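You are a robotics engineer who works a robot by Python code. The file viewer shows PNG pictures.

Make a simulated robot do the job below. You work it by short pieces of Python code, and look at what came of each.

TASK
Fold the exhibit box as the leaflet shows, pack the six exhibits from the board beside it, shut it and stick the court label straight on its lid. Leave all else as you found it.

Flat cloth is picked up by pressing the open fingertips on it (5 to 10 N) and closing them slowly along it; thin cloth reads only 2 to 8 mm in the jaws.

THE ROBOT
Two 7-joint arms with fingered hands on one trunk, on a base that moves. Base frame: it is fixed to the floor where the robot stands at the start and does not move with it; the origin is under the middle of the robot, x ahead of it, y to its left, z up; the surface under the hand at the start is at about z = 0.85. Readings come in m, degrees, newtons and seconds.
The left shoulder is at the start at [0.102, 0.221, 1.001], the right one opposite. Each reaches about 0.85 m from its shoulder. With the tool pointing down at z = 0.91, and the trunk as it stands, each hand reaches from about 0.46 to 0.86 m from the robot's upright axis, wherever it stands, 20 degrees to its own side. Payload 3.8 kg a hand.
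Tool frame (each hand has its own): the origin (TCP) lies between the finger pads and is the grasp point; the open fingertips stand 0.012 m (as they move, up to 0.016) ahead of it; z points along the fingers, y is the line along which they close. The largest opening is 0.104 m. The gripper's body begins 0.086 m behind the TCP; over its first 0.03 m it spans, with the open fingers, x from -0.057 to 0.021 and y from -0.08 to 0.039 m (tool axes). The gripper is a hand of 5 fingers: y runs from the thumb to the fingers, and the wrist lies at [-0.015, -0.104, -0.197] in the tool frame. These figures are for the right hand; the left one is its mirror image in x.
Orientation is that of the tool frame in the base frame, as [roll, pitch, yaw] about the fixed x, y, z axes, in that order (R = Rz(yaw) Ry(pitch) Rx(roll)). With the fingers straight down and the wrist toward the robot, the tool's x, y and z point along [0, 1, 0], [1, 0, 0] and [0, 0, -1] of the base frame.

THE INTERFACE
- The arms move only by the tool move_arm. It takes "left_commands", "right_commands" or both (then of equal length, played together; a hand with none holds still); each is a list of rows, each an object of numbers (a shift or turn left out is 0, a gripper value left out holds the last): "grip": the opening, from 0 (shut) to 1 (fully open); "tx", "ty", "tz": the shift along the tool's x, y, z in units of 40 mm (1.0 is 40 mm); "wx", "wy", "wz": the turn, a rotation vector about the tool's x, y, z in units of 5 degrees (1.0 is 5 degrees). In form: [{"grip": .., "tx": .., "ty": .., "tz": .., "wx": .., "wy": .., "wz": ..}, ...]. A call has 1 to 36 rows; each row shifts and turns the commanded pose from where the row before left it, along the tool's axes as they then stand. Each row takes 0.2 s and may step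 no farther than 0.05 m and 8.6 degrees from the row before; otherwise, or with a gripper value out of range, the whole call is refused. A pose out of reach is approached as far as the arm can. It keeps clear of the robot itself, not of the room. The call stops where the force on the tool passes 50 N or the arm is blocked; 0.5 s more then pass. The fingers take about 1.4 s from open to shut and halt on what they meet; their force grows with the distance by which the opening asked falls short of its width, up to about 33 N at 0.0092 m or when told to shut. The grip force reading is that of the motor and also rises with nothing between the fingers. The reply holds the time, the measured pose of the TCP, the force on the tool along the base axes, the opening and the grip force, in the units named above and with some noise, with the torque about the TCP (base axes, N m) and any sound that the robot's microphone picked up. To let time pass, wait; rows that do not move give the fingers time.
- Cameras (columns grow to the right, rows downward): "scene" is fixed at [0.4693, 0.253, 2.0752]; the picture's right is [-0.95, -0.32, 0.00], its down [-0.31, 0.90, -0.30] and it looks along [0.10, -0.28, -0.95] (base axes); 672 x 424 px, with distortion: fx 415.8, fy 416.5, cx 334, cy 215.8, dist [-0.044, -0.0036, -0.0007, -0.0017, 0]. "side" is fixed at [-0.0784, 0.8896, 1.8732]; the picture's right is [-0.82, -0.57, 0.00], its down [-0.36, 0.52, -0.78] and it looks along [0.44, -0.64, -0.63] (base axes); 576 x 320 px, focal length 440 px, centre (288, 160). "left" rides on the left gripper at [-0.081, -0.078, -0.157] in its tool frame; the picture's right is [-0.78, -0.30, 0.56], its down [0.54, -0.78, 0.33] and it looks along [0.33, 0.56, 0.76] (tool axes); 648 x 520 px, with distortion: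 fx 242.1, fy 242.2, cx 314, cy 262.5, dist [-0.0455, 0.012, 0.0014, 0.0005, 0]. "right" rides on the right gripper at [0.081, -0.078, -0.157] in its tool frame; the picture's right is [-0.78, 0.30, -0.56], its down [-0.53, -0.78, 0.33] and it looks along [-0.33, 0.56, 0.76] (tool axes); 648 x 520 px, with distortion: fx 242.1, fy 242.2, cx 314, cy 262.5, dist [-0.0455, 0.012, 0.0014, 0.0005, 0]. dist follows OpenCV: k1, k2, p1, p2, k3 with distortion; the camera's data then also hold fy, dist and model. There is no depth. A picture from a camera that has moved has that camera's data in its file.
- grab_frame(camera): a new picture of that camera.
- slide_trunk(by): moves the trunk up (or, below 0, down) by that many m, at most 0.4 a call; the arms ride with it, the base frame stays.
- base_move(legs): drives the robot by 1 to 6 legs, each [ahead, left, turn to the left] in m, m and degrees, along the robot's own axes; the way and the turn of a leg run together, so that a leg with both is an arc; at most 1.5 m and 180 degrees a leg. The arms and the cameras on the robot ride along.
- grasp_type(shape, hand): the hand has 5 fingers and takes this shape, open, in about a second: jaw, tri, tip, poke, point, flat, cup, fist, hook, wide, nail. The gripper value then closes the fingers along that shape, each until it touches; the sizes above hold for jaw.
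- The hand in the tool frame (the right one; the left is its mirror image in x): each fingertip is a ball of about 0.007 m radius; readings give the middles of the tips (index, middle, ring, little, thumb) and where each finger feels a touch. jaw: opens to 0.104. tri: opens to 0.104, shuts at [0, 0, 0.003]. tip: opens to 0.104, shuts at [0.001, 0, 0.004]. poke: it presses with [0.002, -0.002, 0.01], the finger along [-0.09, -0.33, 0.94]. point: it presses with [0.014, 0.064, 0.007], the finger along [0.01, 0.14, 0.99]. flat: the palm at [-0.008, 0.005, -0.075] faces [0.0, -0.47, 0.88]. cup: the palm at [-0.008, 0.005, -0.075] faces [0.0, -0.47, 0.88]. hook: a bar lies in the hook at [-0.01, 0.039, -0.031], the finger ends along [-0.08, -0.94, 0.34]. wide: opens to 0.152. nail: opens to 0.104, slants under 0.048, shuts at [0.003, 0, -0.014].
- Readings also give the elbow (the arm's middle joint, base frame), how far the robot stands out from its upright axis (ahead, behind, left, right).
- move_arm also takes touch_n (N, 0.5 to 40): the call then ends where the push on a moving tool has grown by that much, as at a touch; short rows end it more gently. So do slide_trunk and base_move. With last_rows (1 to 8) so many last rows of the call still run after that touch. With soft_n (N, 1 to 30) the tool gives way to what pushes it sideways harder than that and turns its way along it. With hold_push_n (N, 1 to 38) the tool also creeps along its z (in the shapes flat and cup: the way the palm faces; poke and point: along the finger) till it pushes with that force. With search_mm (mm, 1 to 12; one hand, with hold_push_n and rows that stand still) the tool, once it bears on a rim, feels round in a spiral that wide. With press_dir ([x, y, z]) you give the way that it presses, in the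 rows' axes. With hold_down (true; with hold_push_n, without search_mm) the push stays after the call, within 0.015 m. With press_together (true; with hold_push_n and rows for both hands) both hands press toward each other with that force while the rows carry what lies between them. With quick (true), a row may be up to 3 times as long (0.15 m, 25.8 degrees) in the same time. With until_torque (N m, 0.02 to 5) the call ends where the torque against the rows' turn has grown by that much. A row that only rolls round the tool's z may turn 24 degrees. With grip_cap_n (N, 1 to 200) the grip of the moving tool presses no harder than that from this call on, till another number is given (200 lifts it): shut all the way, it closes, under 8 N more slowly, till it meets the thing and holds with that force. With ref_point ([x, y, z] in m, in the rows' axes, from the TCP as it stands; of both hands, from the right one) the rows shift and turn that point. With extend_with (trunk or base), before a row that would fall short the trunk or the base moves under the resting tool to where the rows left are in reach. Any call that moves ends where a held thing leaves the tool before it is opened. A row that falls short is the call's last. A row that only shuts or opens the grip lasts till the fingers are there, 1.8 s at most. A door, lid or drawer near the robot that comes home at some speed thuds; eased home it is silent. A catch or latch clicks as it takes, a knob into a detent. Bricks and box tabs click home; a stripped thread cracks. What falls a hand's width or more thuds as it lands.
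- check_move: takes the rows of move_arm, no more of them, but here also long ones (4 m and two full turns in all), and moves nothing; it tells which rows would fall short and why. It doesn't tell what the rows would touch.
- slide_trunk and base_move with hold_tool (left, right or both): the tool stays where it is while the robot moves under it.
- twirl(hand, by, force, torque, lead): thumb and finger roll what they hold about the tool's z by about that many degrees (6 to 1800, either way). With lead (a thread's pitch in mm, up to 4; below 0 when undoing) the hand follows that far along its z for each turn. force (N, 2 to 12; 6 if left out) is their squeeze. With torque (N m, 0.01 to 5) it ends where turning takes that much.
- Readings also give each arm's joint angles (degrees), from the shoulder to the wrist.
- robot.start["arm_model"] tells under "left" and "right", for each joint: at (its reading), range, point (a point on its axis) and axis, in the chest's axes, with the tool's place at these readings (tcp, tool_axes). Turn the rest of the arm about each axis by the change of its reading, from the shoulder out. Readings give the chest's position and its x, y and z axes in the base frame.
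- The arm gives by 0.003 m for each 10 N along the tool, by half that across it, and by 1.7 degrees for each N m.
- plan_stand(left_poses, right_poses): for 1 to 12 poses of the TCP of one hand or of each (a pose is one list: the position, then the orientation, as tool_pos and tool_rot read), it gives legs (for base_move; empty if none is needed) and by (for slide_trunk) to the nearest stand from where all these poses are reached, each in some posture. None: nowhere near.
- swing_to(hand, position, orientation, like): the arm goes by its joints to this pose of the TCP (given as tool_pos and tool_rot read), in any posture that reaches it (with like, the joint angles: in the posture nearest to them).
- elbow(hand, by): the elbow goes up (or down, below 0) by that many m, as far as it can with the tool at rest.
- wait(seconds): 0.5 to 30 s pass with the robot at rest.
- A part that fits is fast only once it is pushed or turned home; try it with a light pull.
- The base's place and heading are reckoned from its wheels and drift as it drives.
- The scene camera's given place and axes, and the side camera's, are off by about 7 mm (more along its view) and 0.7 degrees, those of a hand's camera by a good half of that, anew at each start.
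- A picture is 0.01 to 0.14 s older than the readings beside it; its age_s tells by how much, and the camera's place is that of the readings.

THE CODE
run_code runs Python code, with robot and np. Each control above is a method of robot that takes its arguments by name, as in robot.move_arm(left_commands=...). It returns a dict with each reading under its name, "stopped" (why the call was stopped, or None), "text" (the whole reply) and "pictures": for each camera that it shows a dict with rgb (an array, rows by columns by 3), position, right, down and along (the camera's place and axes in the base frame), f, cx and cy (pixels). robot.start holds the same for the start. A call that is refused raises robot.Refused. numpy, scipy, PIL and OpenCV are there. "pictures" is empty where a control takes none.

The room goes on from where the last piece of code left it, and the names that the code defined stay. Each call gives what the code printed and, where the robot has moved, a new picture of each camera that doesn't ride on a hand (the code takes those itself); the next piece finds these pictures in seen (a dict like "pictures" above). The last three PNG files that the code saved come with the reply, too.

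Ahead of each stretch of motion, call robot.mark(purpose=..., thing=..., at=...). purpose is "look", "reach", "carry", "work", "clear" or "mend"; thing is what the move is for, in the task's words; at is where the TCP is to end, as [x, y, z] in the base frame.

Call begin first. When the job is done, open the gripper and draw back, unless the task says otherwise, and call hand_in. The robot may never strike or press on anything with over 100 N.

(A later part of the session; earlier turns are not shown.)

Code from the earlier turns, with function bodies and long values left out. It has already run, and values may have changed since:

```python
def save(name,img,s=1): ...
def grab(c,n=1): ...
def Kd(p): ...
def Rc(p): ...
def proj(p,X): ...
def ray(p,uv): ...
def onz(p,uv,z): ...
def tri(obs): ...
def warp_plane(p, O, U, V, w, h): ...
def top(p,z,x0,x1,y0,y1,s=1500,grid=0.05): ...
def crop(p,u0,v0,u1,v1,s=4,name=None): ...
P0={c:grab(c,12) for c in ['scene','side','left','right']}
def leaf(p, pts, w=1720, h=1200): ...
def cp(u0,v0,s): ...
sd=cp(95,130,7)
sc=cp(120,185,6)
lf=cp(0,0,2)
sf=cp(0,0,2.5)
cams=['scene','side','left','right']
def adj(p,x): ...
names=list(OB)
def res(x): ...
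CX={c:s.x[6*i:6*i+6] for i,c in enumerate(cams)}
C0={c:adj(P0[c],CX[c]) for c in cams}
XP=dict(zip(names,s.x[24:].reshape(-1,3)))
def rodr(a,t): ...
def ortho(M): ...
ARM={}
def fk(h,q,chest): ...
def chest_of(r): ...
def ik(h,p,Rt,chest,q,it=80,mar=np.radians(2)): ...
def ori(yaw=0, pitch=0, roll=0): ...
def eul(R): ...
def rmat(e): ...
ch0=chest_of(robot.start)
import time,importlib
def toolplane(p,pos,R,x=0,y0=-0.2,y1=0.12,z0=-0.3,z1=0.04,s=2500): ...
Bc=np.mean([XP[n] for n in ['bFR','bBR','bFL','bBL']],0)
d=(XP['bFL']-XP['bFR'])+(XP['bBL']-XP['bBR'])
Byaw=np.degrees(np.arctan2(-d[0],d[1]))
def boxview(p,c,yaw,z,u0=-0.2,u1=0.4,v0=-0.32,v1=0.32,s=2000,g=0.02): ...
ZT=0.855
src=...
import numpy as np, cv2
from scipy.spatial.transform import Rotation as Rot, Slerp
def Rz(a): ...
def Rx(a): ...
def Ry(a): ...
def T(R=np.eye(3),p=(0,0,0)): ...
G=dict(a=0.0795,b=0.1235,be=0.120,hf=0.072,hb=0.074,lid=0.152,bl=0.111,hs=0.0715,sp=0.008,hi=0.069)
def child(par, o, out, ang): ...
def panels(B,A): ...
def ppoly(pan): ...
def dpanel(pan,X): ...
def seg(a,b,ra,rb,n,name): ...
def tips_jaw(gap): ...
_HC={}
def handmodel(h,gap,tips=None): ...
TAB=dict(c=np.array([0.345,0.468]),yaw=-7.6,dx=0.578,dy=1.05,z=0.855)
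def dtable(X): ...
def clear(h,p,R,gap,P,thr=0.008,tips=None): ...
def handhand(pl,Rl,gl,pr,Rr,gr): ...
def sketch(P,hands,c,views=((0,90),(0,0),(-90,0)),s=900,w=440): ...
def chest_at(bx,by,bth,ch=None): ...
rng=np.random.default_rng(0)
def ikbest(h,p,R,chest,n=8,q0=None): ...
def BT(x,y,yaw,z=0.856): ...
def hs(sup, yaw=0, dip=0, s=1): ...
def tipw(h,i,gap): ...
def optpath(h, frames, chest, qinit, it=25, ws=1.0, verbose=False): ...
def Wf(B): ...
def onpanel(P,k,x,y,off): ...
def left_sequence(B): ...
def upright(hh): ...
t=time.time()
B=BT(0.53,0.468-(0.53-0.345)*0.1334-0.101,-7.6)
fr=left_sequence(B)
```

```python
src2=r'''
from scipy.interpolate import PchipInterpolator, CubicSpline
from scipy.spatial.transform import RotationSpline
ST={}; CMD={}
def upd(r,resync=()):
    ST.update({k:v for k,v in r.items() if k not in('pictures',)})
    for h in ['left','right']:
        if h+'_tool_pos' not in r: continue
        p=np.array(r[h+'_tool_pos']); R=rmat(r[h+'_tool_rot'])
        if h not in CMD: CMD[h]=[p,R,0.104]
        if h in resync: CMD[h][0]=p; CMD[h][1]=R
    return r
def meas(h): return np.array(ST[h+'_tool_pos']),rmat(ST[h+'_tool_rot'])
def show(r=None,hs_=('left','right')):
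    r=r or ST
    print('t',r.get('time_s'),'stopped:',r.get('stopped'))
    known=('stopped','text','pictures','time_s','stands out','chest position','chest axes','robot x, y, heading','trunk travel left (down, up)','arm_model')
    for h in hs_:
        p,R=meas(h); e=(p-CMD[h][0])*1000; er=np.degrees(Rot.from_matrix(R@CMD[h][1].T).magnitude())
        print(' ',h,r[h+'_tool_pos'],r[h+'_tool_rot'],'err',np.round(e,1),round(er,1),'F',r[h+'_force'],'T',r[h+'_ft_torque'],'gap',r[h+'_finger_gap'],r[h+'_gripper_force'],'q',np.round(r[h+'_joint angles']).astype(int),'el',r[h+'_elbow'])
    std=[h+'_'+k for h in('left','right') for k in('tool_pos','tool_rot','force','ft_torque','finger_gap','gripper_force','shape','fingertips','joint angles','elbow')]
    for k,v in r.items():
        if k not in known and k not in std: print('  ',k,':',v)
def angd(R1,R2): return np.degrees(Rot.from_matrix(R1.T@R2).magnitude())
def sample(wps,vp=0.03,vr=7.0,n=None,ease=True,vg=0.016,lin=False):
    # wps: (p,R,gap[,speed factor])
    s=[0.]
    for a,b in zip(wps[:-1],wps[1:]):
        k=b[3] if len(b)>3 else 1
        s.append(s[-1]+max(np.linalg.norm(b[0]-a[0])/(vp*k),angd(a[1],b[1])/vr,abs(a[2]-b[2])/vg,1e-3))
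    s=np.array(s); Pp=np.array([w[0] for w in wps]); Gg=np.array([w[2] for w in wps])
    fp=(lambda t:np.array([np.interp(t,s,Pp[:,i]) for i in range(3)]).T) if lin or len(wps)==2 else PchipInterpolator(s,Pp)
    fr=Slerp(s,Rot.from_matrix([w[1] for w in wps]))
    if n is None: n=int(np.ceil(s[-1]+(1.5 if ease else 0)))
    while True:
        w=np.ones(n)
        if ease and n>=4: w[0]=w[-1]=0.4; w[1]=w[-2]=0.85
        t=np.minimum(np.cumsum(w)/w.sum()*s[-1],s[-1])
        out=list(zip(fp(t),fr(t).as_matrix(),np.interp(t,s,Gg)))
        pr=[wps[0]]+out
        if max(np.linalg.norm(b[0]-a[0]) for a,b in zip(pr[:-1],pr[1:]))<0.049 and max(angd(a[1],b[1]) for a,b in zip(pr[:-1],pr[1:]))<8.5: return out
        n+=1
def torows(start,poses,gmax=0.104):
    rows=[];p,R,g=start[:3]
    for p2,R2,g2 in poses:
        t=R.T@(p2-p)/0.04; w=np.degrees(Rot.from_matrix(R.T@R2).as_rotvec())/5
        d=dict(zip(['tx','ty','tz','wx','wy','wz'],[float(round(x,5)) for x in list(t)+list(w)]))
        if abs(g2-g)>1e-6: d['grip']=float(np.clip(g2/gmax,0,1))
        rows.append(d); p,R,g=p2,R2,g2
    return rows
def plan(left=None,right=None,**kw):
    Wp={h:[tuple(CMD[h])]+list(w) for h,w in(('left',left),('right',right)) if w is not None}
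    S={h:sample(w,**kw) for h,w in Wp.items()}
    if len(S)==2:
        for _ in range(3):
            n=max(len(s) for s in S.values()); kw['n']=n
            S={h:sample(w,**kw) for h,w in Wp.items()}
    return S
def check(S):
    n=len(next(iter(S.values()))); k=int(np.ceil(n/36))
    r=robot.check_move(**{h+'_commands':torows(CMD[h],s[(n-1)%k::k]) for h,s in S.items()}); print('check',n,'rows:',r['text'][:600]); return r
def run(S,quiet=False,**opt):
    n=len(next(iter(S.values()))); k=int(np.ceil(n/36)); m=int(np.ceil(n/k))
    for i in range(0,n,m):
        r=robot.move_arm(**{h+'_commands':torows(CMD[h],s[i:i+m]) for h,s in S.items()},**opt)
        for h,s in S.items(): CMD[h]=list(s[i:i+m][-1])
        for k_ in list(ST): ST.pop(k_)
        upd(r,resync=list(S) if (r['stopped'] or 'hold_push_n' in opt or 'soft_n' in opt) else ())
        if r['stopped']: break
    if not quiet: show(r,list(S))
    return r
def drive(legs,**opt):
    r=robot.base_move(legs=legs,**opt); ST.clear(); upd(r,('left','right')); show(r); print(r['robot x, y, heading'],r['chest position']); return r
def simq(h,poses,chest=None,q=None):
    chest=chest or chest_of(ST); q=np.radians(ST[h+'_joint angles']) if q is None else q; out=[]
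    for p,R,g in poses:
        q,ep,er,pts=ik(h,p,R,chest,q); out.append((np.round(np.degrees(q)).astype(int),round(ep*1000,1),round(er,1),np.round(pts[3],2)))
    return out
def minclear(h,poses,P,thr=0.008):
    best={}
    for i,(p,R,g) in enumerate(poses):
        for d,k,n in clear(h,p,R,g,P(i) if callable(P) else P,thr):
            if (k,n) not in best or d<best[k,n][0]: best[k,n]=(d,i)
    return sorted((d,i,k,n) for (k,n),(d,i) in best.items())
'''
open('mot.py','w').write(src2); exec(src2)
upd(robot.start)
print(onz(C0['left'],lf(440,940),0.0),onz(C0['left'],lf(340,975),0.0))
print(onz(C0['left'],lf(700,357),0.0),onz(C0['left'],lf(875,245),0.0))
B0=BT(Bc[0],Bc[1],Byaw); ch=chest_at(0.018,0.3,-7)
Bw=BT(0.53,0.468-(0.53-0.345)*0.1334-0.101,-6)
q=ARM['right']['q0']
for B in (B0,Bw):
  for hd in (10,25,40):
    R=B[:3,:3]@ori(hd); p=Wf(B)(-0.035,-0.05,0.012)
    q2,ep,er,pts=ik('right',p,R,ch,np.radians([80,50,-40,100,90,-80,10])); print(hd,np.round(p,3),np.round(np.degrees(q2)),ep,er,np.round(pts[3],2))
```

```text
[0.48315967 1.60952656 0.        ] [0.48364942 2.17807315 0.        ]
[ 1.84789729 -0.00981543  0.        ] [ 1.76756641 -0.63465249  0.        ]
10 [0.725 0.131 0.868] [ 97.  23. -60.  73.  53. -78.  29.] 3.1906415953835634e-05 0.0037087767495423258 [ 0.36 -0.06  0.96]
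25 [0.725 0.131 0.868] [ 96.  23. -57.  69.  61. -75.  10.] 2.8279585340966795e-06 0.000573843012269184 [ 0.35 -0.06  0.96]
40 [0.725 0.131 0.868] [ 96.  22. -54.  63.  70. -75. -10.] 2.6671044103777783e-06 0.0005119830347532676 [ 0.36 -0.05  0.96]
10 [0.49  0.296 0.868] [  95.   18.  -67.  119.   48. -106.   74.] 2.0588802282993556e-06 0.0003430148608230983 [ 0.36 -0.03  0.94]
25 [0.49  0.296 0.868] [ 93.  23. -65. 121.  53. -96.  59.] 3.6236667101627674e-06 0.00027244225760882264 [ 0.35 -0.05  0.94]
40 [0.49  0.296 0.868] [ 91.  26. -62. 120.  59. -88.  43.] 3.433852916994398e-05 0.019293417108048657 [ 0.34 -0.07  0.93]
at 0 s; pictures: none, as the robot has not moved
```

```python
robot.mark(purpose="reach",thing="exhibit box blank",at=[0.725,0.131,0.868])
r=drive([[0.0,0.3,-7]])
print(r['text'])
P1={c:grab(c,6) for c in cams}
save('a.png',P1['left']['rgb'],1.6); save('b.png',P1['right']['rgb'],1.6)
```

```text
t 2.7 stopped: None
  left [0.5933, 0.2519, 1.1019] [179.9, 0.1, 83.2] err [0. 0. 0.] 0.0 F [-0.5, -0.3, 1.0] T [0.0, -0.01, 0.02] gap 0.104 0.1 q [ 120   13  -51   81   57 -115   52] el [0.4283, 0.5157, 1.0753]
  right [0.3991, -0.1596, 1.0853] [-179.9, 0.1, 83.2] err [0. 0. 0.] 0.0 F [-0.2, -0.8, 1.2] T [0.0, -0.01, -0.02] gap 0.1036 0.0 q [ 52 102  11 108 103 -93  19] el [0.0491, -0.2109, 1.0709]
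[0.0167, 0.2949, -6.7] [0.0795, 0.2902, 1.0129]
time_s: 2.7
left_tool_pos: [0.5933, 0.2519, 1.1019]
left_tool_rot: [179.9, 0.1, 83.2]
left_force: [-0.5, -0.3, 1.0]
left_ft_torque: [0.0, -0.01, 0.02]
left_finger_gap: 0.104
left_gripper_force: 0.1
left_shape: jaw
left_fingertips: [[-0.0057, 0.0576, 0.0033], [0.0111, 0.0589, 0.0038], [0.0286, 0.0605, 0.0001], [0.043, 0.0571, -0.0196], [-0.0001, -0.0592, 0.0016]]
left_joint angles: [120.0, 12.6, -50.7, 81.4, 56.8, -115.2, 52.2]
left_elbow: [0.4283, 0.5157, 1.0753]
right_tool_pos: [0.3991, -0.1596, 1.0853]
right_tool_rot: [-179.9, 0.1, 83.2]
right_force: [-0.2, -0.8, 1.2]
right_ft_torque: [0.0, -0.01, -0.02]
right_finger_gap: 0.1036
right_gripper_force: 0.0
right_shape: jaw
right_fingertips: [[0.0056, 0.0583, 0.0034], [-0.0112, 0.0593, 0.0046], [-0.0275, 0.0589, -0.0004], [-0.0427, 0.0572, -0.0197], [0.0009, -0.0587, 0.0023]]
right_joint angles: [52.0, 101.8, 11.2, 107.5, 103.4, -93.3, 19.4]
right_elbow: [0.0491, -0.2109, 1.0709]
trunk travel left (down, up): [-0.1, 0.356]
robot x, y, heading: [0.0167, 0.2949, -6.7]
stands out: [0.653, 0.324, 0.34, 0.574]
chest position: [0.0795, 0.2902, 1.0129]
chest axes: [[0.9392, -0.1123, -0.3246], [0.1189, 0.9929, 0.0005], [0.3222, -0.0391, 0.9459]]
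at 3 s; pictures: scene, side, a.png, b.png
```

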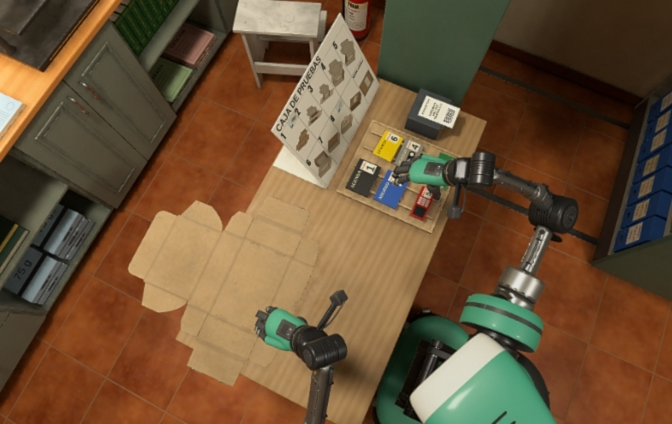

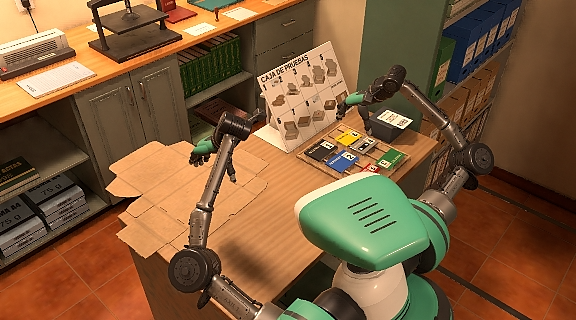

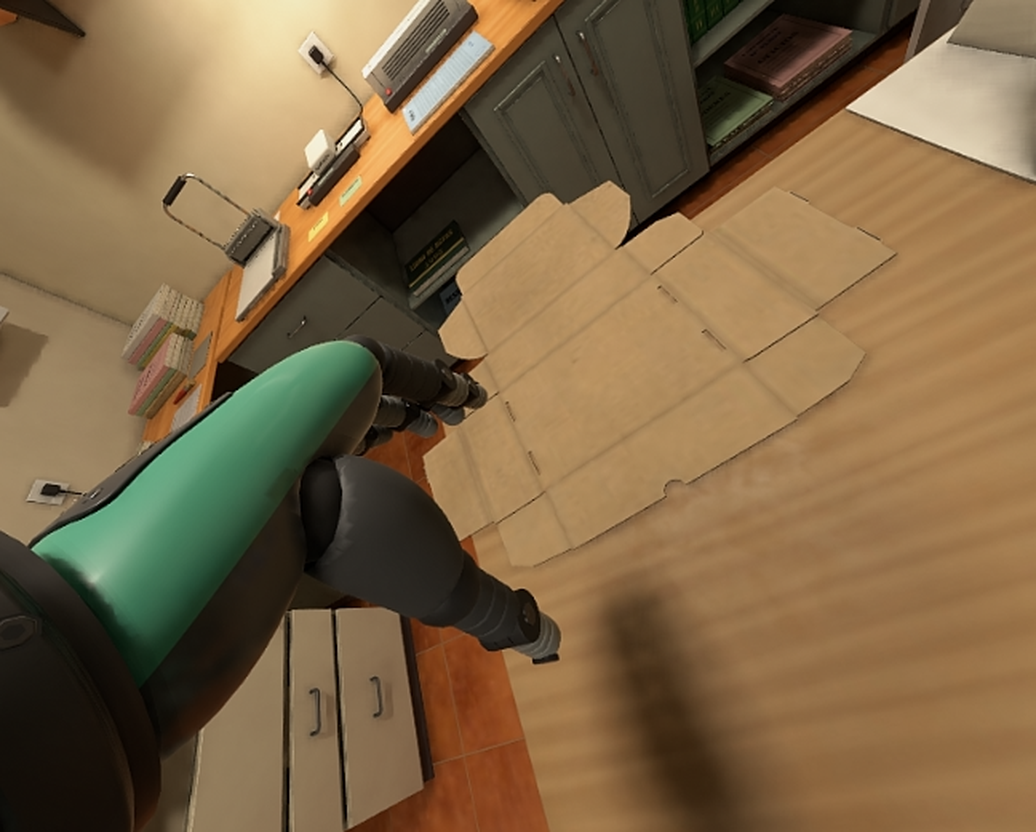

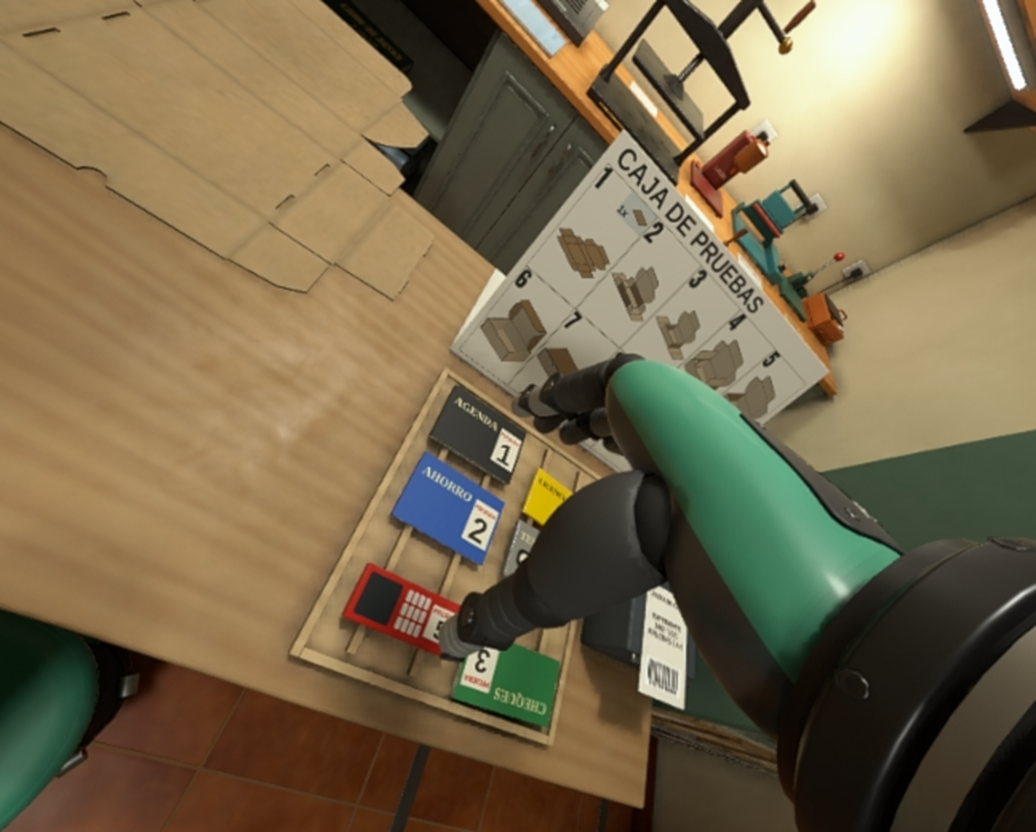

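```python
chest=chest_of(ST)
Bw=BT(0.53,0.468-(0.53-0.345)*0.1334-0.103,-6.5); Ww=Wf(Bw); Rb=Bw[:3,:3]
fr=[]
for th in [0,30,60,90,120]:
    P=panels(Bw,dict(B=th)); fr.append(dict(n='B%d'%th,x=onpanel(P,'lid',0.075,0.12,-0.008),i=0,gap=0.104,Rn=Rb@hs(35-th*0.4,0,0)@Rx(24),P=P,touch=('lid','flL')))
c,Q,outB=optpath('left',fr,chest,np.radians([57,28,-2,83,70,-76,64]),verbose=True,ws=0.4)
Rh=ori(20); ph=Wf(B0)(-0.035,-0.05,0.04)
pl=np.array([0.66,0.53,1.0]); Rl=Slerp([0,1],Rot.from_matrix([CMD['left'][1],outB[0][1]]))(0.6).as_matrix()
S=plan(left=[(pl,Rl,0.104)],right=[(np.array([0.62,0.03,1.0]),ori(10),0.06),(ph,Rh,0.04)],vp=0.035)
check(S)
print(min(handhand(*a,*b) for a,b in zip(S['left'],S['right'])))
print(simq('right',S['right'])[-1],simq('left',S['left'])[-1])
ims=[sketch(f['P'],[('left',)+o,('right',Ww(-0.035,-0.05,0.012),Rh,0.04)],Ww(0.05,0.1,0.08),s=700) for f,o in list(zip(fr,outB))[::2]]
save('a.png',np.vstack(ims))
```

```text
B0 [ 76  36 -33  39 130 -84  34] dR [-1  0  6] el [0.38 0.64 0.89] [(-0.6, 'flL', 'index'), (0.0, 'flL', 'index_tip')]
B30 [ 77  41 -30  48 132 -84  31] dR [-1  0  3] el [0.37 0.66 0.9 ] [(-0.9, 'flL', 'index'), (0.0, 'flL', 'index_tip')]
B60 [ 70  48 -25  65 137 -82  27] dR [-1 -1  0] el [0.34 0.69 0.89] [(0.0, 'flL', 'index_tip'), (0.5, 'flL', 'index')]
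B90 [ 61  56 -19  79 144 -83  19] dR [ 2  0 -6] el [0.3  0.72 0.89] [(-0.2, 'flL', 'middle_tip'), (-0.0, 'flL', 'index_tip'), (1.4, 'flL', 'index'), (2.2, 'flL', 'middle')]
B120 [ 61  61 -19  83 144 -96  11] dR [ 14   2 -18] el [0.29 0.74 0.91] [(-7.7, 'flL', 'ring_tip'), (-6.2, 'flL', 'middle_tip'), (-4.4, 'flL', 'ring'), (-1.9, 'flL', 'middle')]
check 16 rows: right hand would fall short: row 15, 16 (row 15: joint 2 at its end (1 is at the shoulder); short by 0.027 m and 1.0 degrees; another posture of the arm reaches the last pose; with extend_with the robot looks for a place from which the rows are in reach)
left fingertips at the last pose, as now bent (base frame): [[0.71, 0.514, 0.98], [0.707, 0.522, 0.966], [0.705, 0.535, 0.954], [0.706, 0.559, 0.952], [0.605, 0.541, 1.023]]
right fingertips at the last pose, as now bent (base frame): [[0.777, 0.157, 0.895], [0.784, 0.141, 0.894], [0.789, 0.125, 0.898], [0.793, 0.11, 0.917], [0.669, 0.111, 0.8
(255.2, 'cam', 'cam')
(array([-64, 145,  93,  74,  83, -61,  20]), np.float64(40.7), np.float64(5.3), array([ 0.32, -0.11,  1.07])) (array([  84,   47,  -16,   66,   95, -101,   42]), np.float64(0.1), np.float64(0.0), array([0.36, 0.69, 0.94]))
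at 3 s; pictures: scene, side, a.png
```

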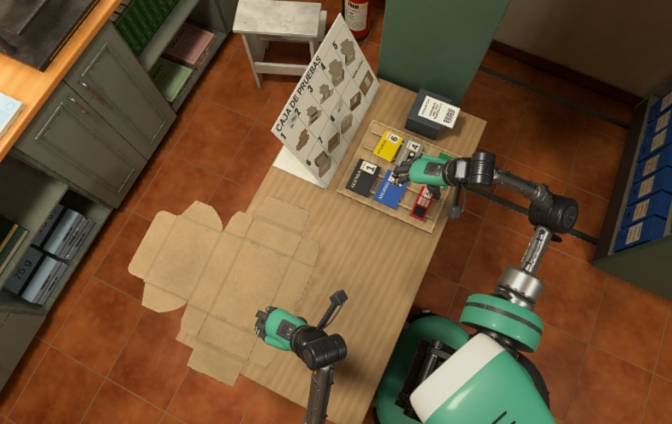

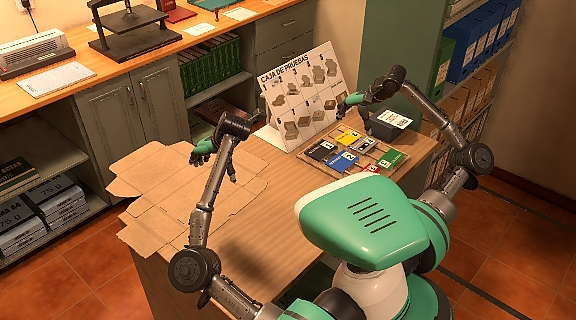

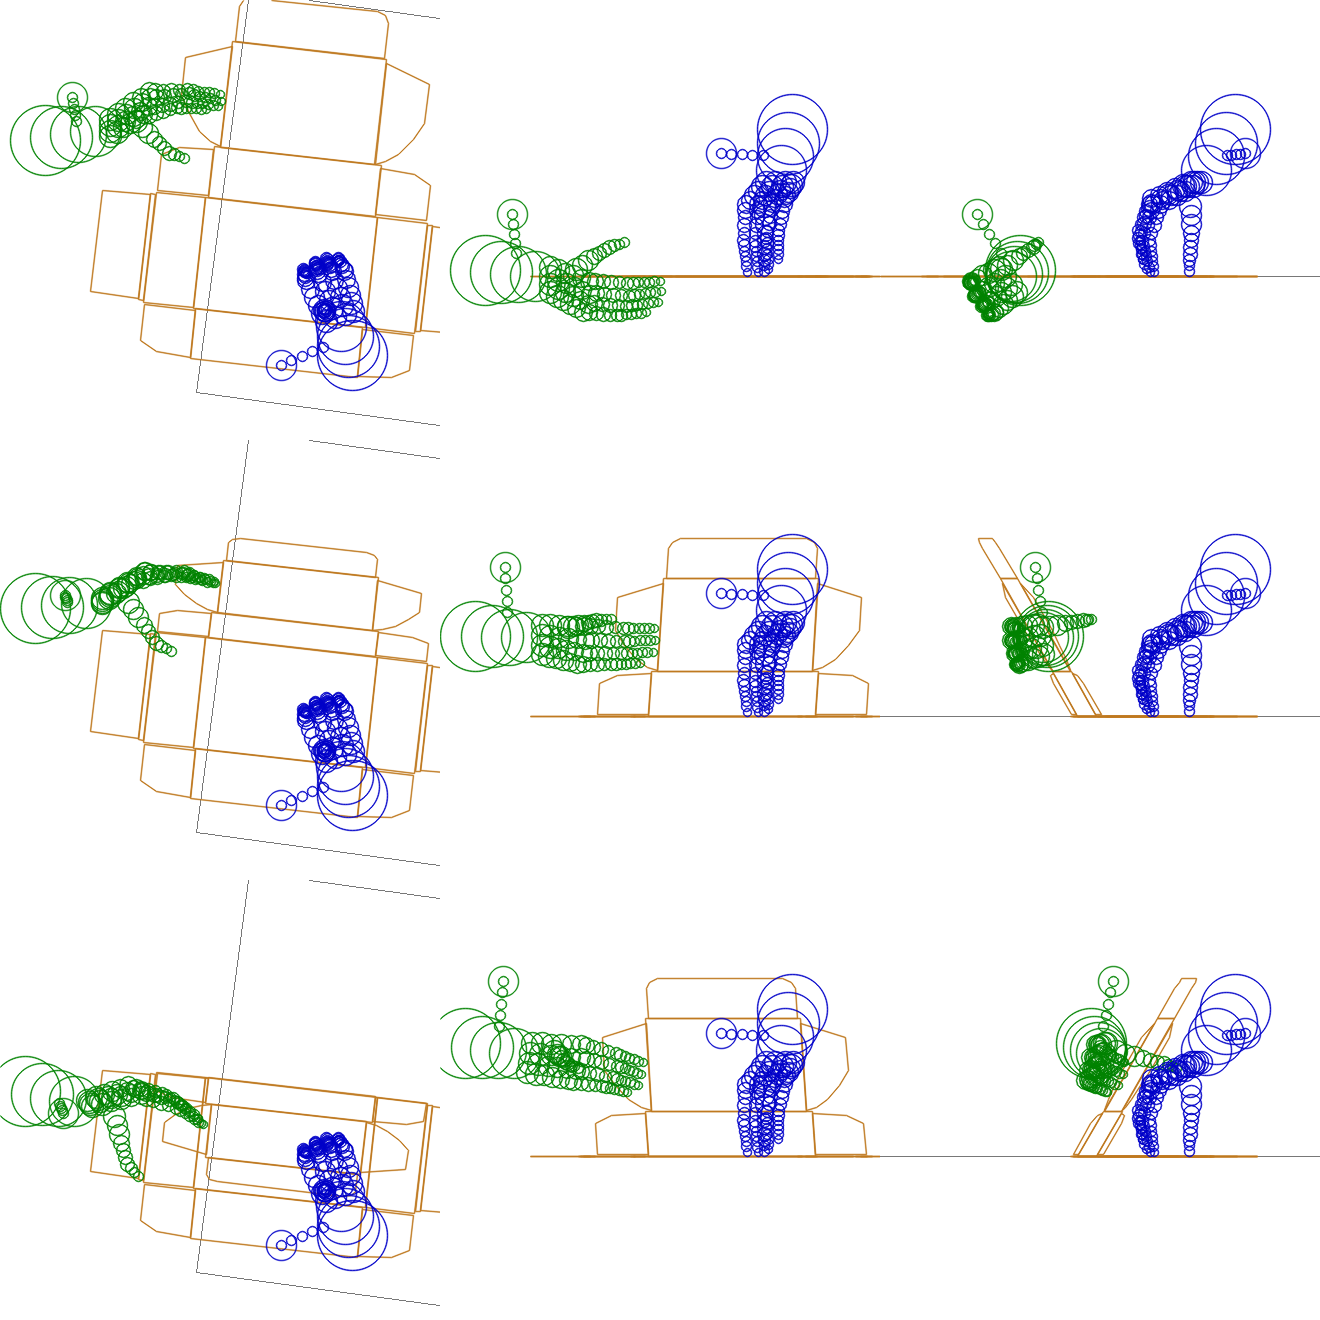

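```python
def family(h,p,R,chest,q,steps=14,dq=0.12):
    q=ik(h,p,R,chest,q)[0]; out=[]
    for sg in (-1,1):
        qq=q.copy(); prev=None; L=[]
        for k in range(steps):
            x,Rr,pts,axs=fk(h,qq,chest); J=np.vstack([np.cross(axs,x-pts).T,axs.T]); n=np.linalg.svd(J)[2][-1]
            if prev is None: n=n*sg*np.sign(np.cross(axs[:3],pts[3]-pts[:3]).T@n[:3])[2]
            elif n@prev<0: n=-n
            prev=n; qq,ep,er,pts=ik(h,p,R,chest,qq+dq*n)
            if ep>1e-3 or er>0.5: break
            L.append((qq.copy(),pts[3]))
        out=(L[::-1]+[(q,fk(h,q,chest)[2][3])]) if sg<0 else out+L
    return out
ph=Wf(B0)(-0.035,-0.05,0.075)
for q,e in family('right',ph,Rh,chest,np.radians([96,23,-57,69,61,-75,10]),dq=0.2)[::2]: print(np.round(np.degrees(q)),np.round(e,2))
qt=ik('right',ph,Rh,chest,np.radians([120,25,-85,75,85,-55,5]))[0]; qs=np.radians(ST['right_joint angles'])
for t in np.linspace(0,1,7):
    p,R,pts,_=fk('right',qs+(qt-qs)*t,chest); print(np.round(p,3),np.round(eul(R)),np.round(pts[3],2))
print(np.degrees(qt))
```

```text
[ 89. -21.  17.  64. -11. -98. -25.] [0.37 0.13 0.93]
[ 89. -21.  17.  64. -11. -98. -25.] [0.37 0.13 0.93]
[ 89. -19.  13.  64.  -7. -98. -23.] [0.37 0.12 0.93]
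[ 88. -10.   0.  64.   8. -98. -15.] [0.37 0.08 0.92]
[ 89.  -1. -13.  64.  22. -96.  -8.] [0.37 0.04 0.93]
[ 92.   7. -26.  64.  36. -92.  -1.] [0.37 0.01 0.94]
[ 97.  15. -40.  64.  50. -87.   5.] [ 0.37 -0.02  0.96]
[103.  21. -55.  65.  63. -80.  10.] [ 0.36 -0.05  0.99]
[111.  24. -70.  64.  75. -73.  12.] [ 0.35 -0.06  1.02]
[120.  26. -86.  64.  87. -66.  13.] [ 0.35 -0.07  1.06]
[ 129.   25. -102.   64.  100.  -59.   13.] [ 0.34 -0.06  1.09]
[ 137.   23. -116.   64.  113.  -52.   11.] [ 0.33 -0.05  1.12]
[ 144.   19. -130.   64.  128.  -46.    6.] [ 0.32 -0.03  1.15]
[ 149.   13. -142.   64.  144.  -42.   -1.] [ 0.32 -0.01  1.17]
[ 150.   12. -145.   64.  147.  -41.   -2.] [ 0.32 -0.01  1.17]
[ 0.397 -0.16   1.085] [-180.    0.   83.] [ 0.05 -0.22  1.07]
[ 0.45  -0.176  1.038] [179. -14.  84.] [ 0.08 -0.23  1.02]
[ 0.518 -0.15   0.992] [179. -24.  88.] [ 0.14 -0.22  0.98]
[ 0.589 -0.087  0.957] [180. -27.  93.] [ 0.2  -0.2   0.97]
[ 0.647 -0.004  0.935] [-179.  -24.  100.] [ 0.26 -0.17  0.98]
[0.69  0.076 0.925] [-179.  -15.  106.] [ 0.32 -0.12  1.01]
[0.725 0.131 0.931] [180.   0. 110.] [ 0.35 -0.07  1.06]
[120.80047011  26.00008468 -87.21933226  64.47683191  88.03174608
 -65.65970064  13.51034483]
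at 3 s; pictures: none, as the robot has not moved
```

```python
robot.mark(purpose="reach",thing="lid flap of the exhibit box",at=list(pl))
Rl=Slerp([0,1],Rot.from_matrix([CMD['left'][1],Rb@hs(35,0,0)@Rx(14)]))(0.6).as_matrix()
S=plan(left=[(pl,Rl,0.075)],vp=0.04)
r=check(S)
if 'short' not in r['text']:
    run(S)
    robot.mark(purpose="reach",thing="exhibit box blank",at=list(ph))
    r=robot.swing_to(hand='right',position=list(ph),orientation=eul(Rh),like=list(np.degrees(qt)))
    ST.clear(); upd(r,('right',)); show(r)
    P2={c:grab(c,6) for c in cams}
    save('a.png',P2['left']['rgb'],1.6); save('b.png',P2['right']['rgb'],1.6)
```

```text
check 11 rows: every row is in reach
left fingertips at the last pose, as now bent (base frame): [[0.711, 0.517, 0.98], [0.708, 0.526, 0.966], [0.706, 0.54, 0.955], [0.706, 0.564, 0.955], [0.604, 0.537, 1.023]]
t 5.4 stopped: None
  left [0.6587, 0.5316, 0.9989] [-141.6, 49.0, 112.5] err [-1.3  1.6 -1.1] 0.1 F [-0.2, -0.4, 0.5] T [-0.02, -0.01, 0.02] gap 0.0737 0.0 q [ 90  56 -32  70 104 -94  43] el [0.3474, 0.7169, 0.9674]
   left joints allow a turn about the tool's z of : [90.0, -60.0]
t 8.4 stopped: None
  left [0.6586, 0.5313, 0.9993] [-141.8, 49.0, 112.3] err [-1.4  1.3 -0.7] 0.1 F [0.1, 1.1, -0.5] T [0.0, 0.0, 0.0] gap 0.0742 0.0 q [ 90  56 -34  70 105 -93  43] el [0.342, 0.7183, 0.9678]
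  right [0.7262, 0.1321, 0.931] [-180.0, -0.1, 110.1] err [0. 0. 0.] 0.0 F [0.1, 0.1, 0.8] T [0.0, -0.01, -0.01] gap 0.1036 0.0 q [118  26 -82  65  84 -68  14] el [0.3499, -0.0669, 1.0472]
at 8 s; pictures: scene, side, a.png, b.png
```

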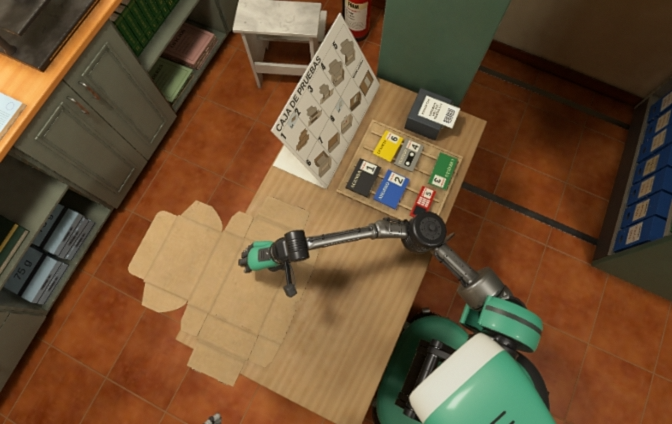

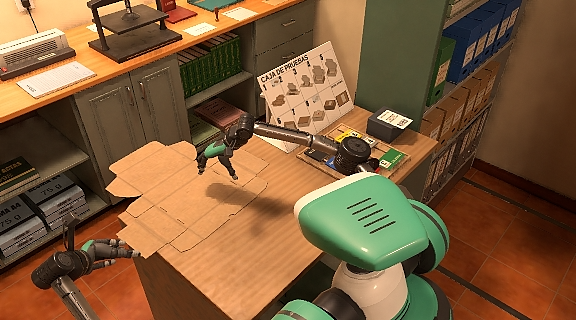

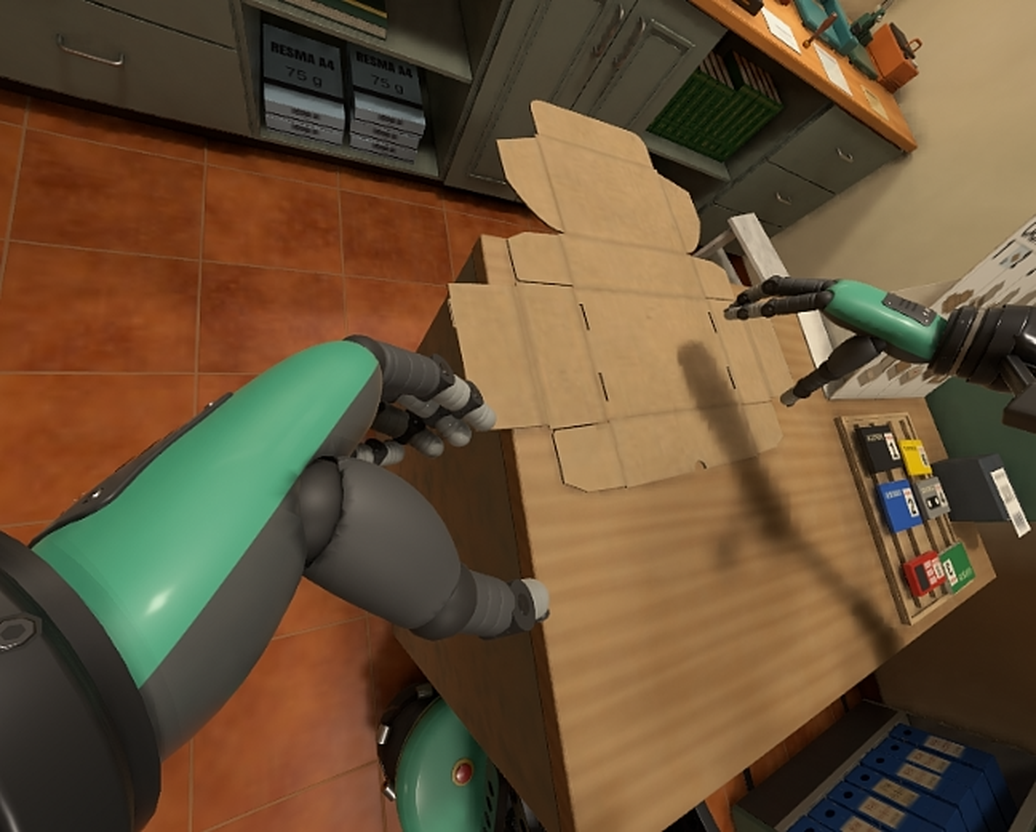

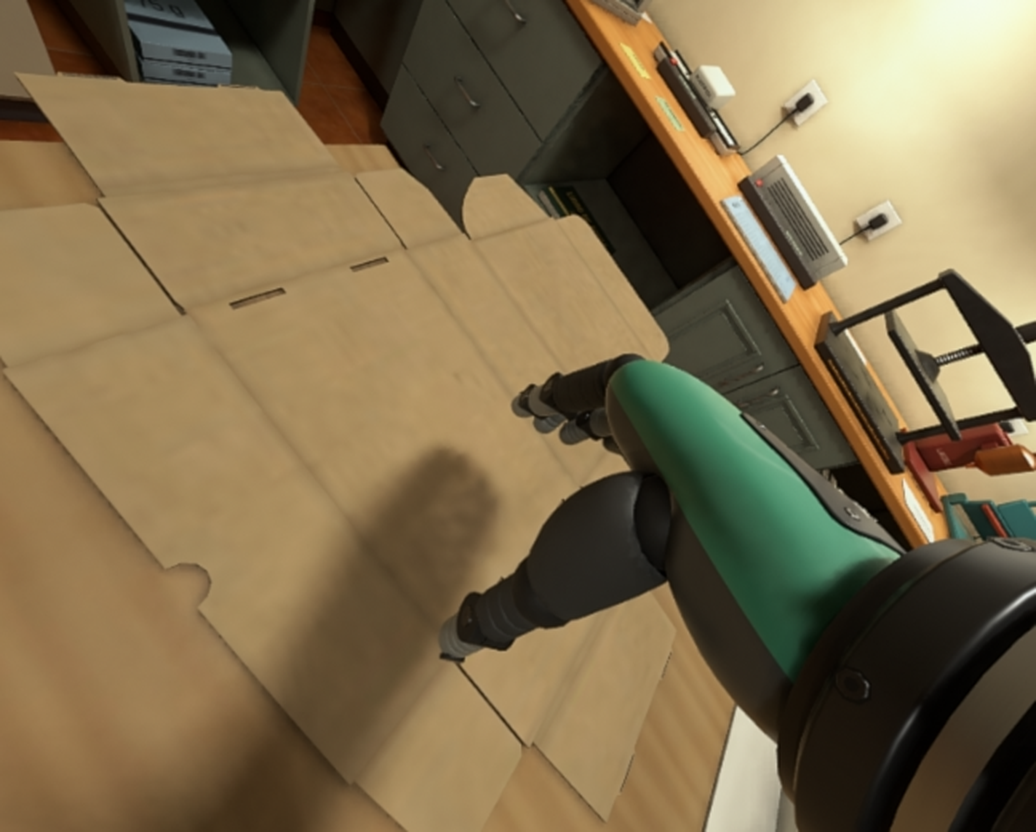

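```python
CC={}
for c in cams:
    M=ortho(Rc(P0[c])); CC[c]=np.r_[M@CX[c][:3],M@CX[c][3:]]   # corrections in the camera's own axes
ODO=np.zeros(3)  # true = Rz(odo_th)*(reported - pivot)+pivot+odo_xy ; fixed cameras are mapped into the reported frame
def corr(p,c,cc=None,odo=None):
    cc=CC[c] if cc is None else cc; odo=ODO if odo is None else odo
    M=ortho(Rc(p)); q=adj(p,np.r_[M.T@cc[:3],M.T@cc[3:]])
    if c in('scene','side'):
        Rr=Rot.from_euler('z',odo[2]).as_matrix(); pv=np.array([0.55,0.25,0])
        q['position']=Rr@(q['position']-pv)+pv+[odo[0],odo[1],0]
        for k in('right','down','along'): q[k]=Rr@q[k]
    return q
def overlay(p,P,s=2,box=None,tips=True,col=(0,255,255),table=True,pts=None):
    u0,v0,u1,v1=box or (0,0,p['rgb'].shape[1],p['rgb'].shape[0])
    im=crop(p,u0,v0,u1,v1,s)
    f=lambda X:np.round(((proj(p,X)-[u0,v0]+.5)*s-.5)*8).astype(np.int32)
    polys=[ppoly(v) for v in P.values()]
    if table: polys.append(np.array([[0,0,0],[TAB['dx'],0,0],[TAB['dx'],-TAB['dy'],0],[0,-TAB['dy'],0]])@Rz(TAB['yaw']).T+np.r_[TAB['c'],TAB['z']])
    for q in polys:
        for a,b in zip(q,np.roll(q,-1,0)):
            n=max(2,int(np.linalg.norm(b-a)/0.006))
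            for x in f(a+(b-a)*np.linspace(0,1,n)[:,None]):
                if abs(x).max()<20000: cv2.circle(im,tuple(int(k) for k in x),6,col,-1,cv2.LINE_AA,3)
    if tips:
        for h in('left','right'):
            pp,R=meas(h)
            for x in f(np.array(ST[h+'_fingertips'])@R.T+pp):
                if abs(x).max()<20000: cv2.circle(im,tuple(int(k) for k in x),14,(255,0,0),-1,cv2.LINE_AA,3)
    if pts is not None:
        for x in f(np.array(pts)):
            if abs(x).max()<20000: cv2.circle(im,tuple(int(k) for k in x),16,(255,0,255),-1,cv2.LINE_AA,3)
    return im
Pn=panels(BT(Bc[0],Bc[1],Byaw,0.8578),{})
save('a.png',overlay(corr(P2['left'],'left'),Pn,4,(260,50,560,330)))
save('b.png',overlay(corr(P2['right'],'right'),Pn,2.4,(0,20,460,520)))
save('c.png',overlay(corr(P2['side'],'side'),Pn,5,(40,100,300,290)))
```

```text
at 8 s; pictures: a.png, b.png, c.png
```

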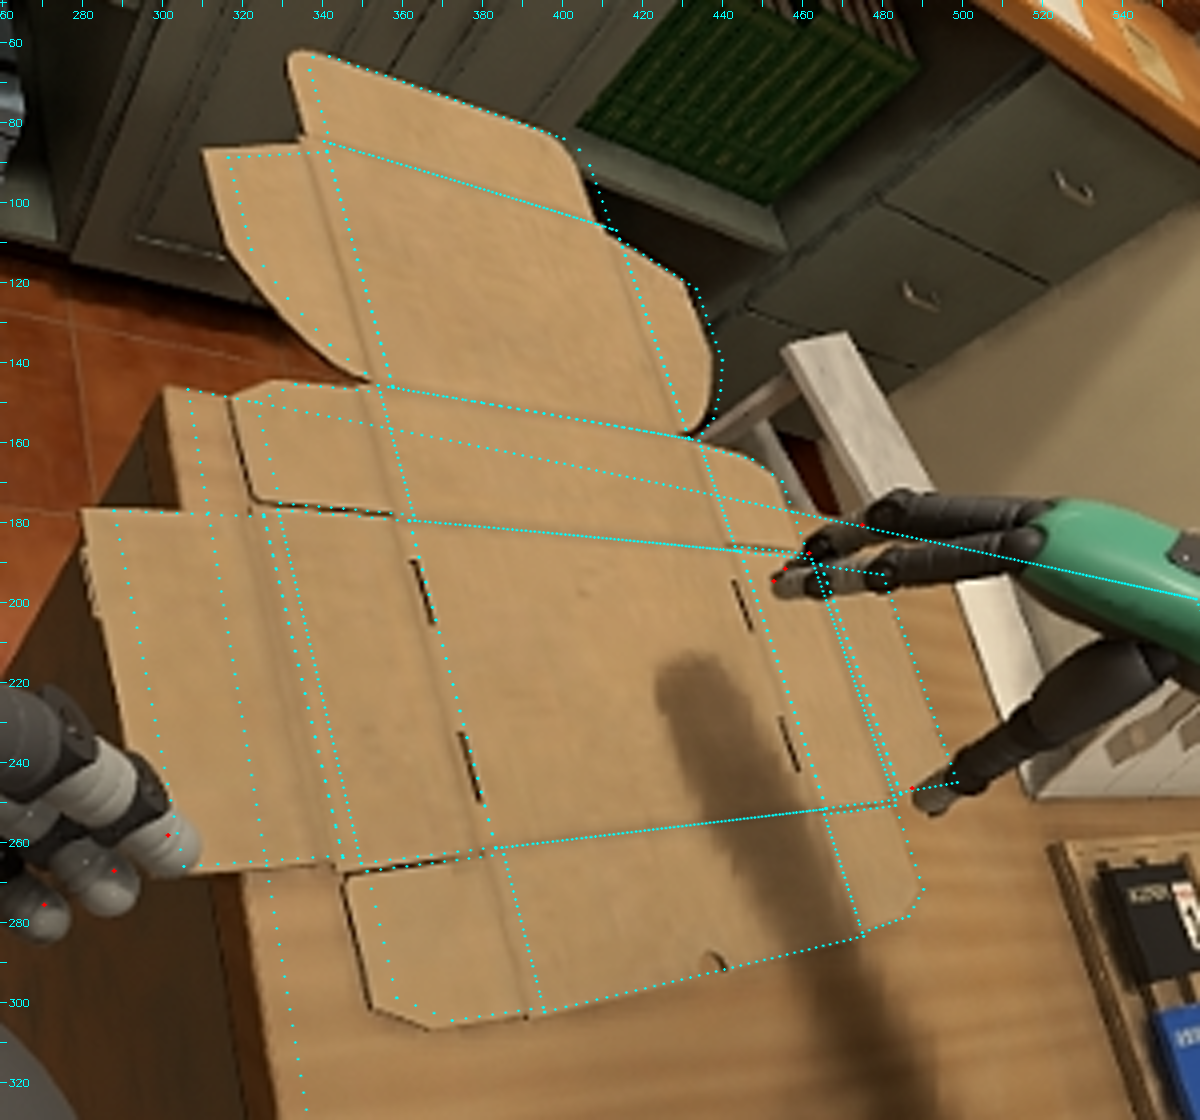

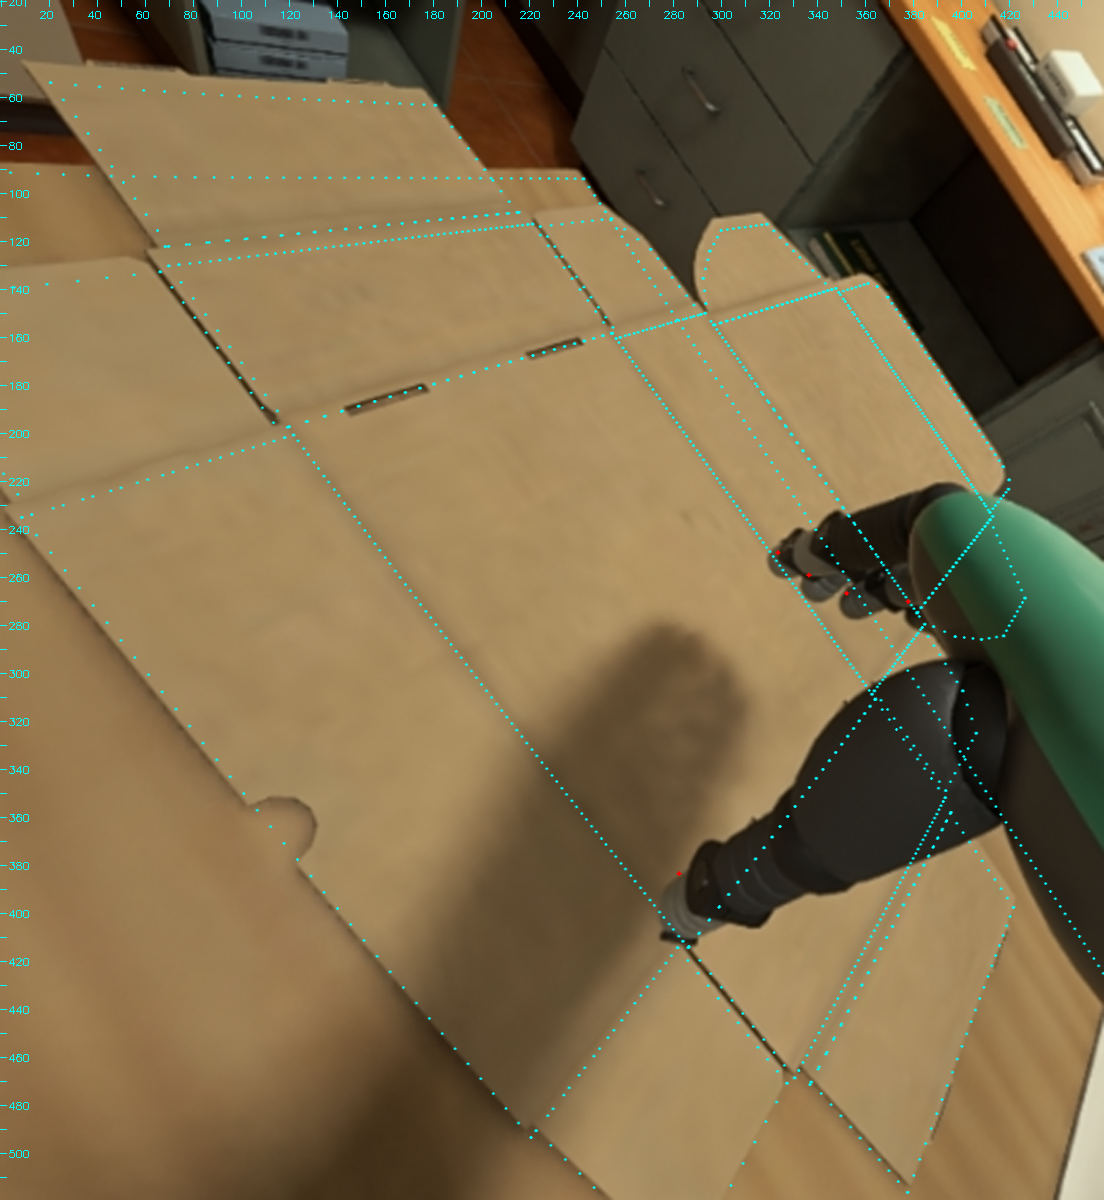

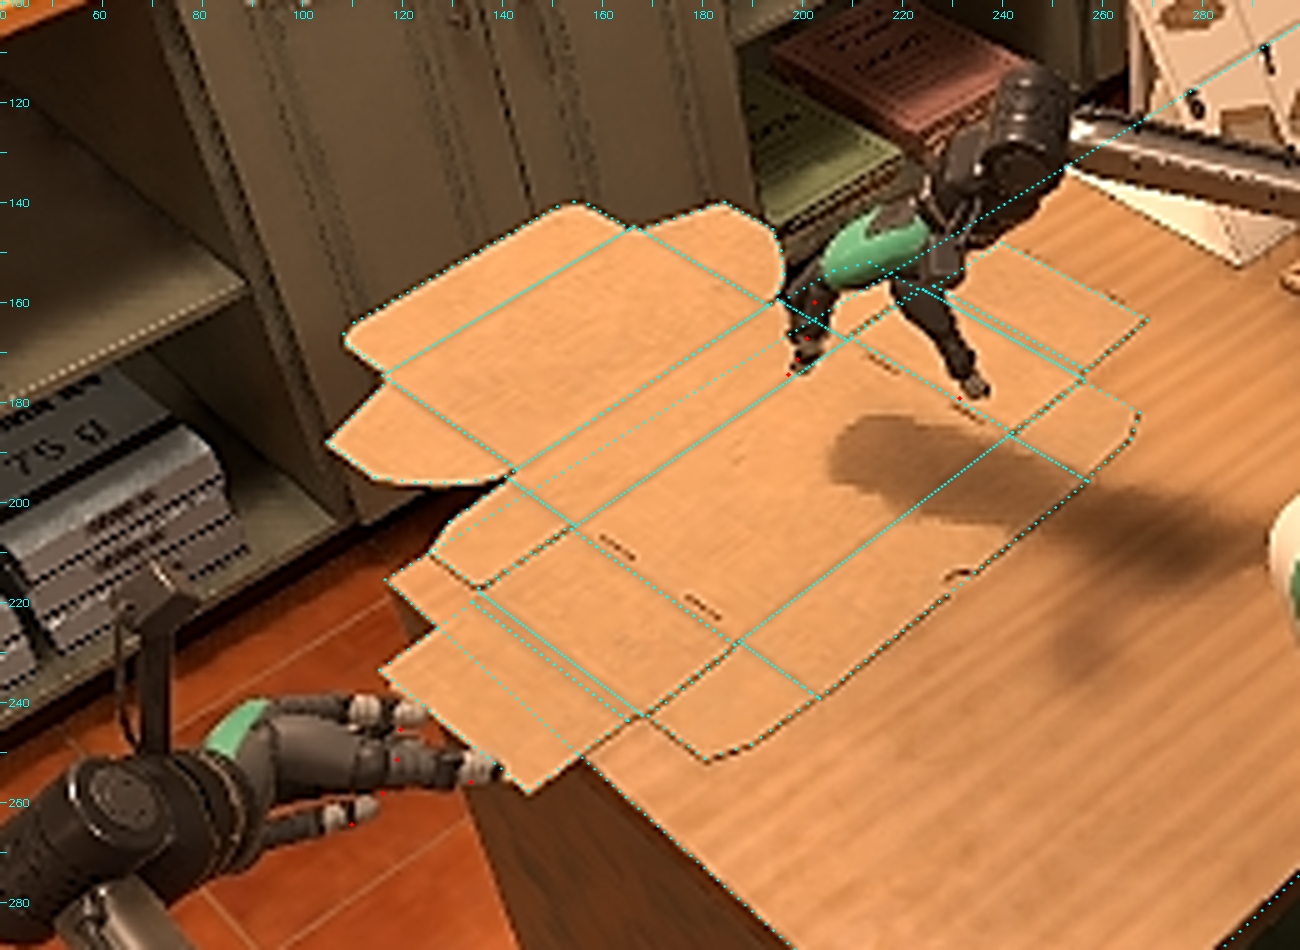

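```python
ST2=dict(ST)
pg=Wf(B0)(-0.035,-0.045,0.012)
robot.mark(purpose="reach",thing="exhibit box blank",at=list(pg))
S=plan(right=[(pg+[0,0,0.018],Rh,0.04)],vp=0.012,vg=0.012); run(S)
S=plan(right=[(pg-[0,0,0.014],Rh,0.04)],vp=0.004,ease=False); r=run(S,touch_n=3)
print(r['text'])
```

```text
t 10.4 stopped: None
  right [0.7238, 0.1357, 0.8859] [180.0, -0.2, 109.9] err [-1.2 -0.4 -0.1] 0.2 F [0.4, -0.2, 0.0] T [0.03, 0.0, -0.01] gap 0.0388 0.1 q [115  28 -85  69  82 -63  16] el [0.3489, -0.0733, 1.0276]
   right joints allow a turn about the tool's z of : [90.0, -50.0]
t 12.5 stopped: stopped in row 8 (right hand): the force on the tool changed by as much as was asked; the commanded pose now lies on the row's line, as far along as the tool got
  right [0.7246, 0.1346, 0.8653] [180.0, -0.2, 109.9] err [0. 0. 0.] 0.0 F [-0.6, 0.9, 2.2] T [-0.01, -0.01, 0.0] gap 0.0404 0.0 q [113  28 -85  70  81 -62  17] el [0.3479, -0.077, 1.0177]
   right_touch : [[0.0101, 0.0278, 0.0121], None, None, None, None]
   right joints allow a turn about the tool's z of : [90.0, -50.0]
   stopped in row 8 (right hand) : the force on the tool changed by as much as was asked; the commanded pose now lies on the row's line, as far along as the tool got
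time_s: 12.5
left_tool_pos: [0.6586, 0.5315, 0.9989]
left_tool_rot: [-141.7, 48.9, 112.3]
left_force: [0.3, -0.6, -0.5]
left_ft_torque: [0.0, 0.02, 0.03]
left_finger_gap: 0.0742
left_gripper_force: 0.2
left_shape: jaw
left_fingertips: [[-0.0059, 0.0442, 0.0037], [0.0101, 0.0454, 0.0045], [0.0274, 0.0453, -0.0002], [0.0431, 0.046, -0.0137], [-0.0003, -0.0459, 0.0037]]
left_joint angles: [90.1, 56.5, -33.6, 70.3, 104.7, -93.4, 43.0]
left_elbow: [0.342, 0.7183, 0.9678]
right_tool_pos: [0.7246, 0.1346, 0.8653]
right_tool_rot: [180.0, -0.2, 109.9]
right_force: [-0.6, 0.9, 2.2]
right_ft_torque: [-0.01, -0.01, 0.0]
right_finger_gap: 0.0404
right_gripper_force: 0.0
right_shape: jaw
right_fingertips: [[0.0053, 0.0262, 0.0048], [-0.0104, 0.0272, 0.0043], [-0.0266, 0.0282, 0.0002], [-0.0431, 0.0302, -0.0119], [0.0001, -0.0284, 0.003]]
right_touch: [[0.0101, 0.0278, 0.0121], -, -, -, -]
right_joint angles: [112.8, 28.2, -85.2, 69.7, 80.8, -61.5, 16.9]
right_elbow: [0.3479, -0.077, 1.0177]
right joints allow a turn about the tool's z of: [90.0, -50.0]
trunk travel left (down, up): [-0.099, 0.357]
robot x, y, heading: [0.0167, 0.2948, -6.7]
stands out: [0.79, 0.324, 0.533, 0.403]
chest position: [0.0808, 0.2917, 1.0121]
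chest axes: [[0.9387, -0.1124, -0.326], [0.1189, 0.9929, 0.0], [0.3237, -0.0387, 0.9454]]
stopped in row 8 (right hand): the force on the tool changed by as much as was asked; the commanded pose now lies on the row's line, as far along as the tool got
at 12 s; pictures: scene, side
```

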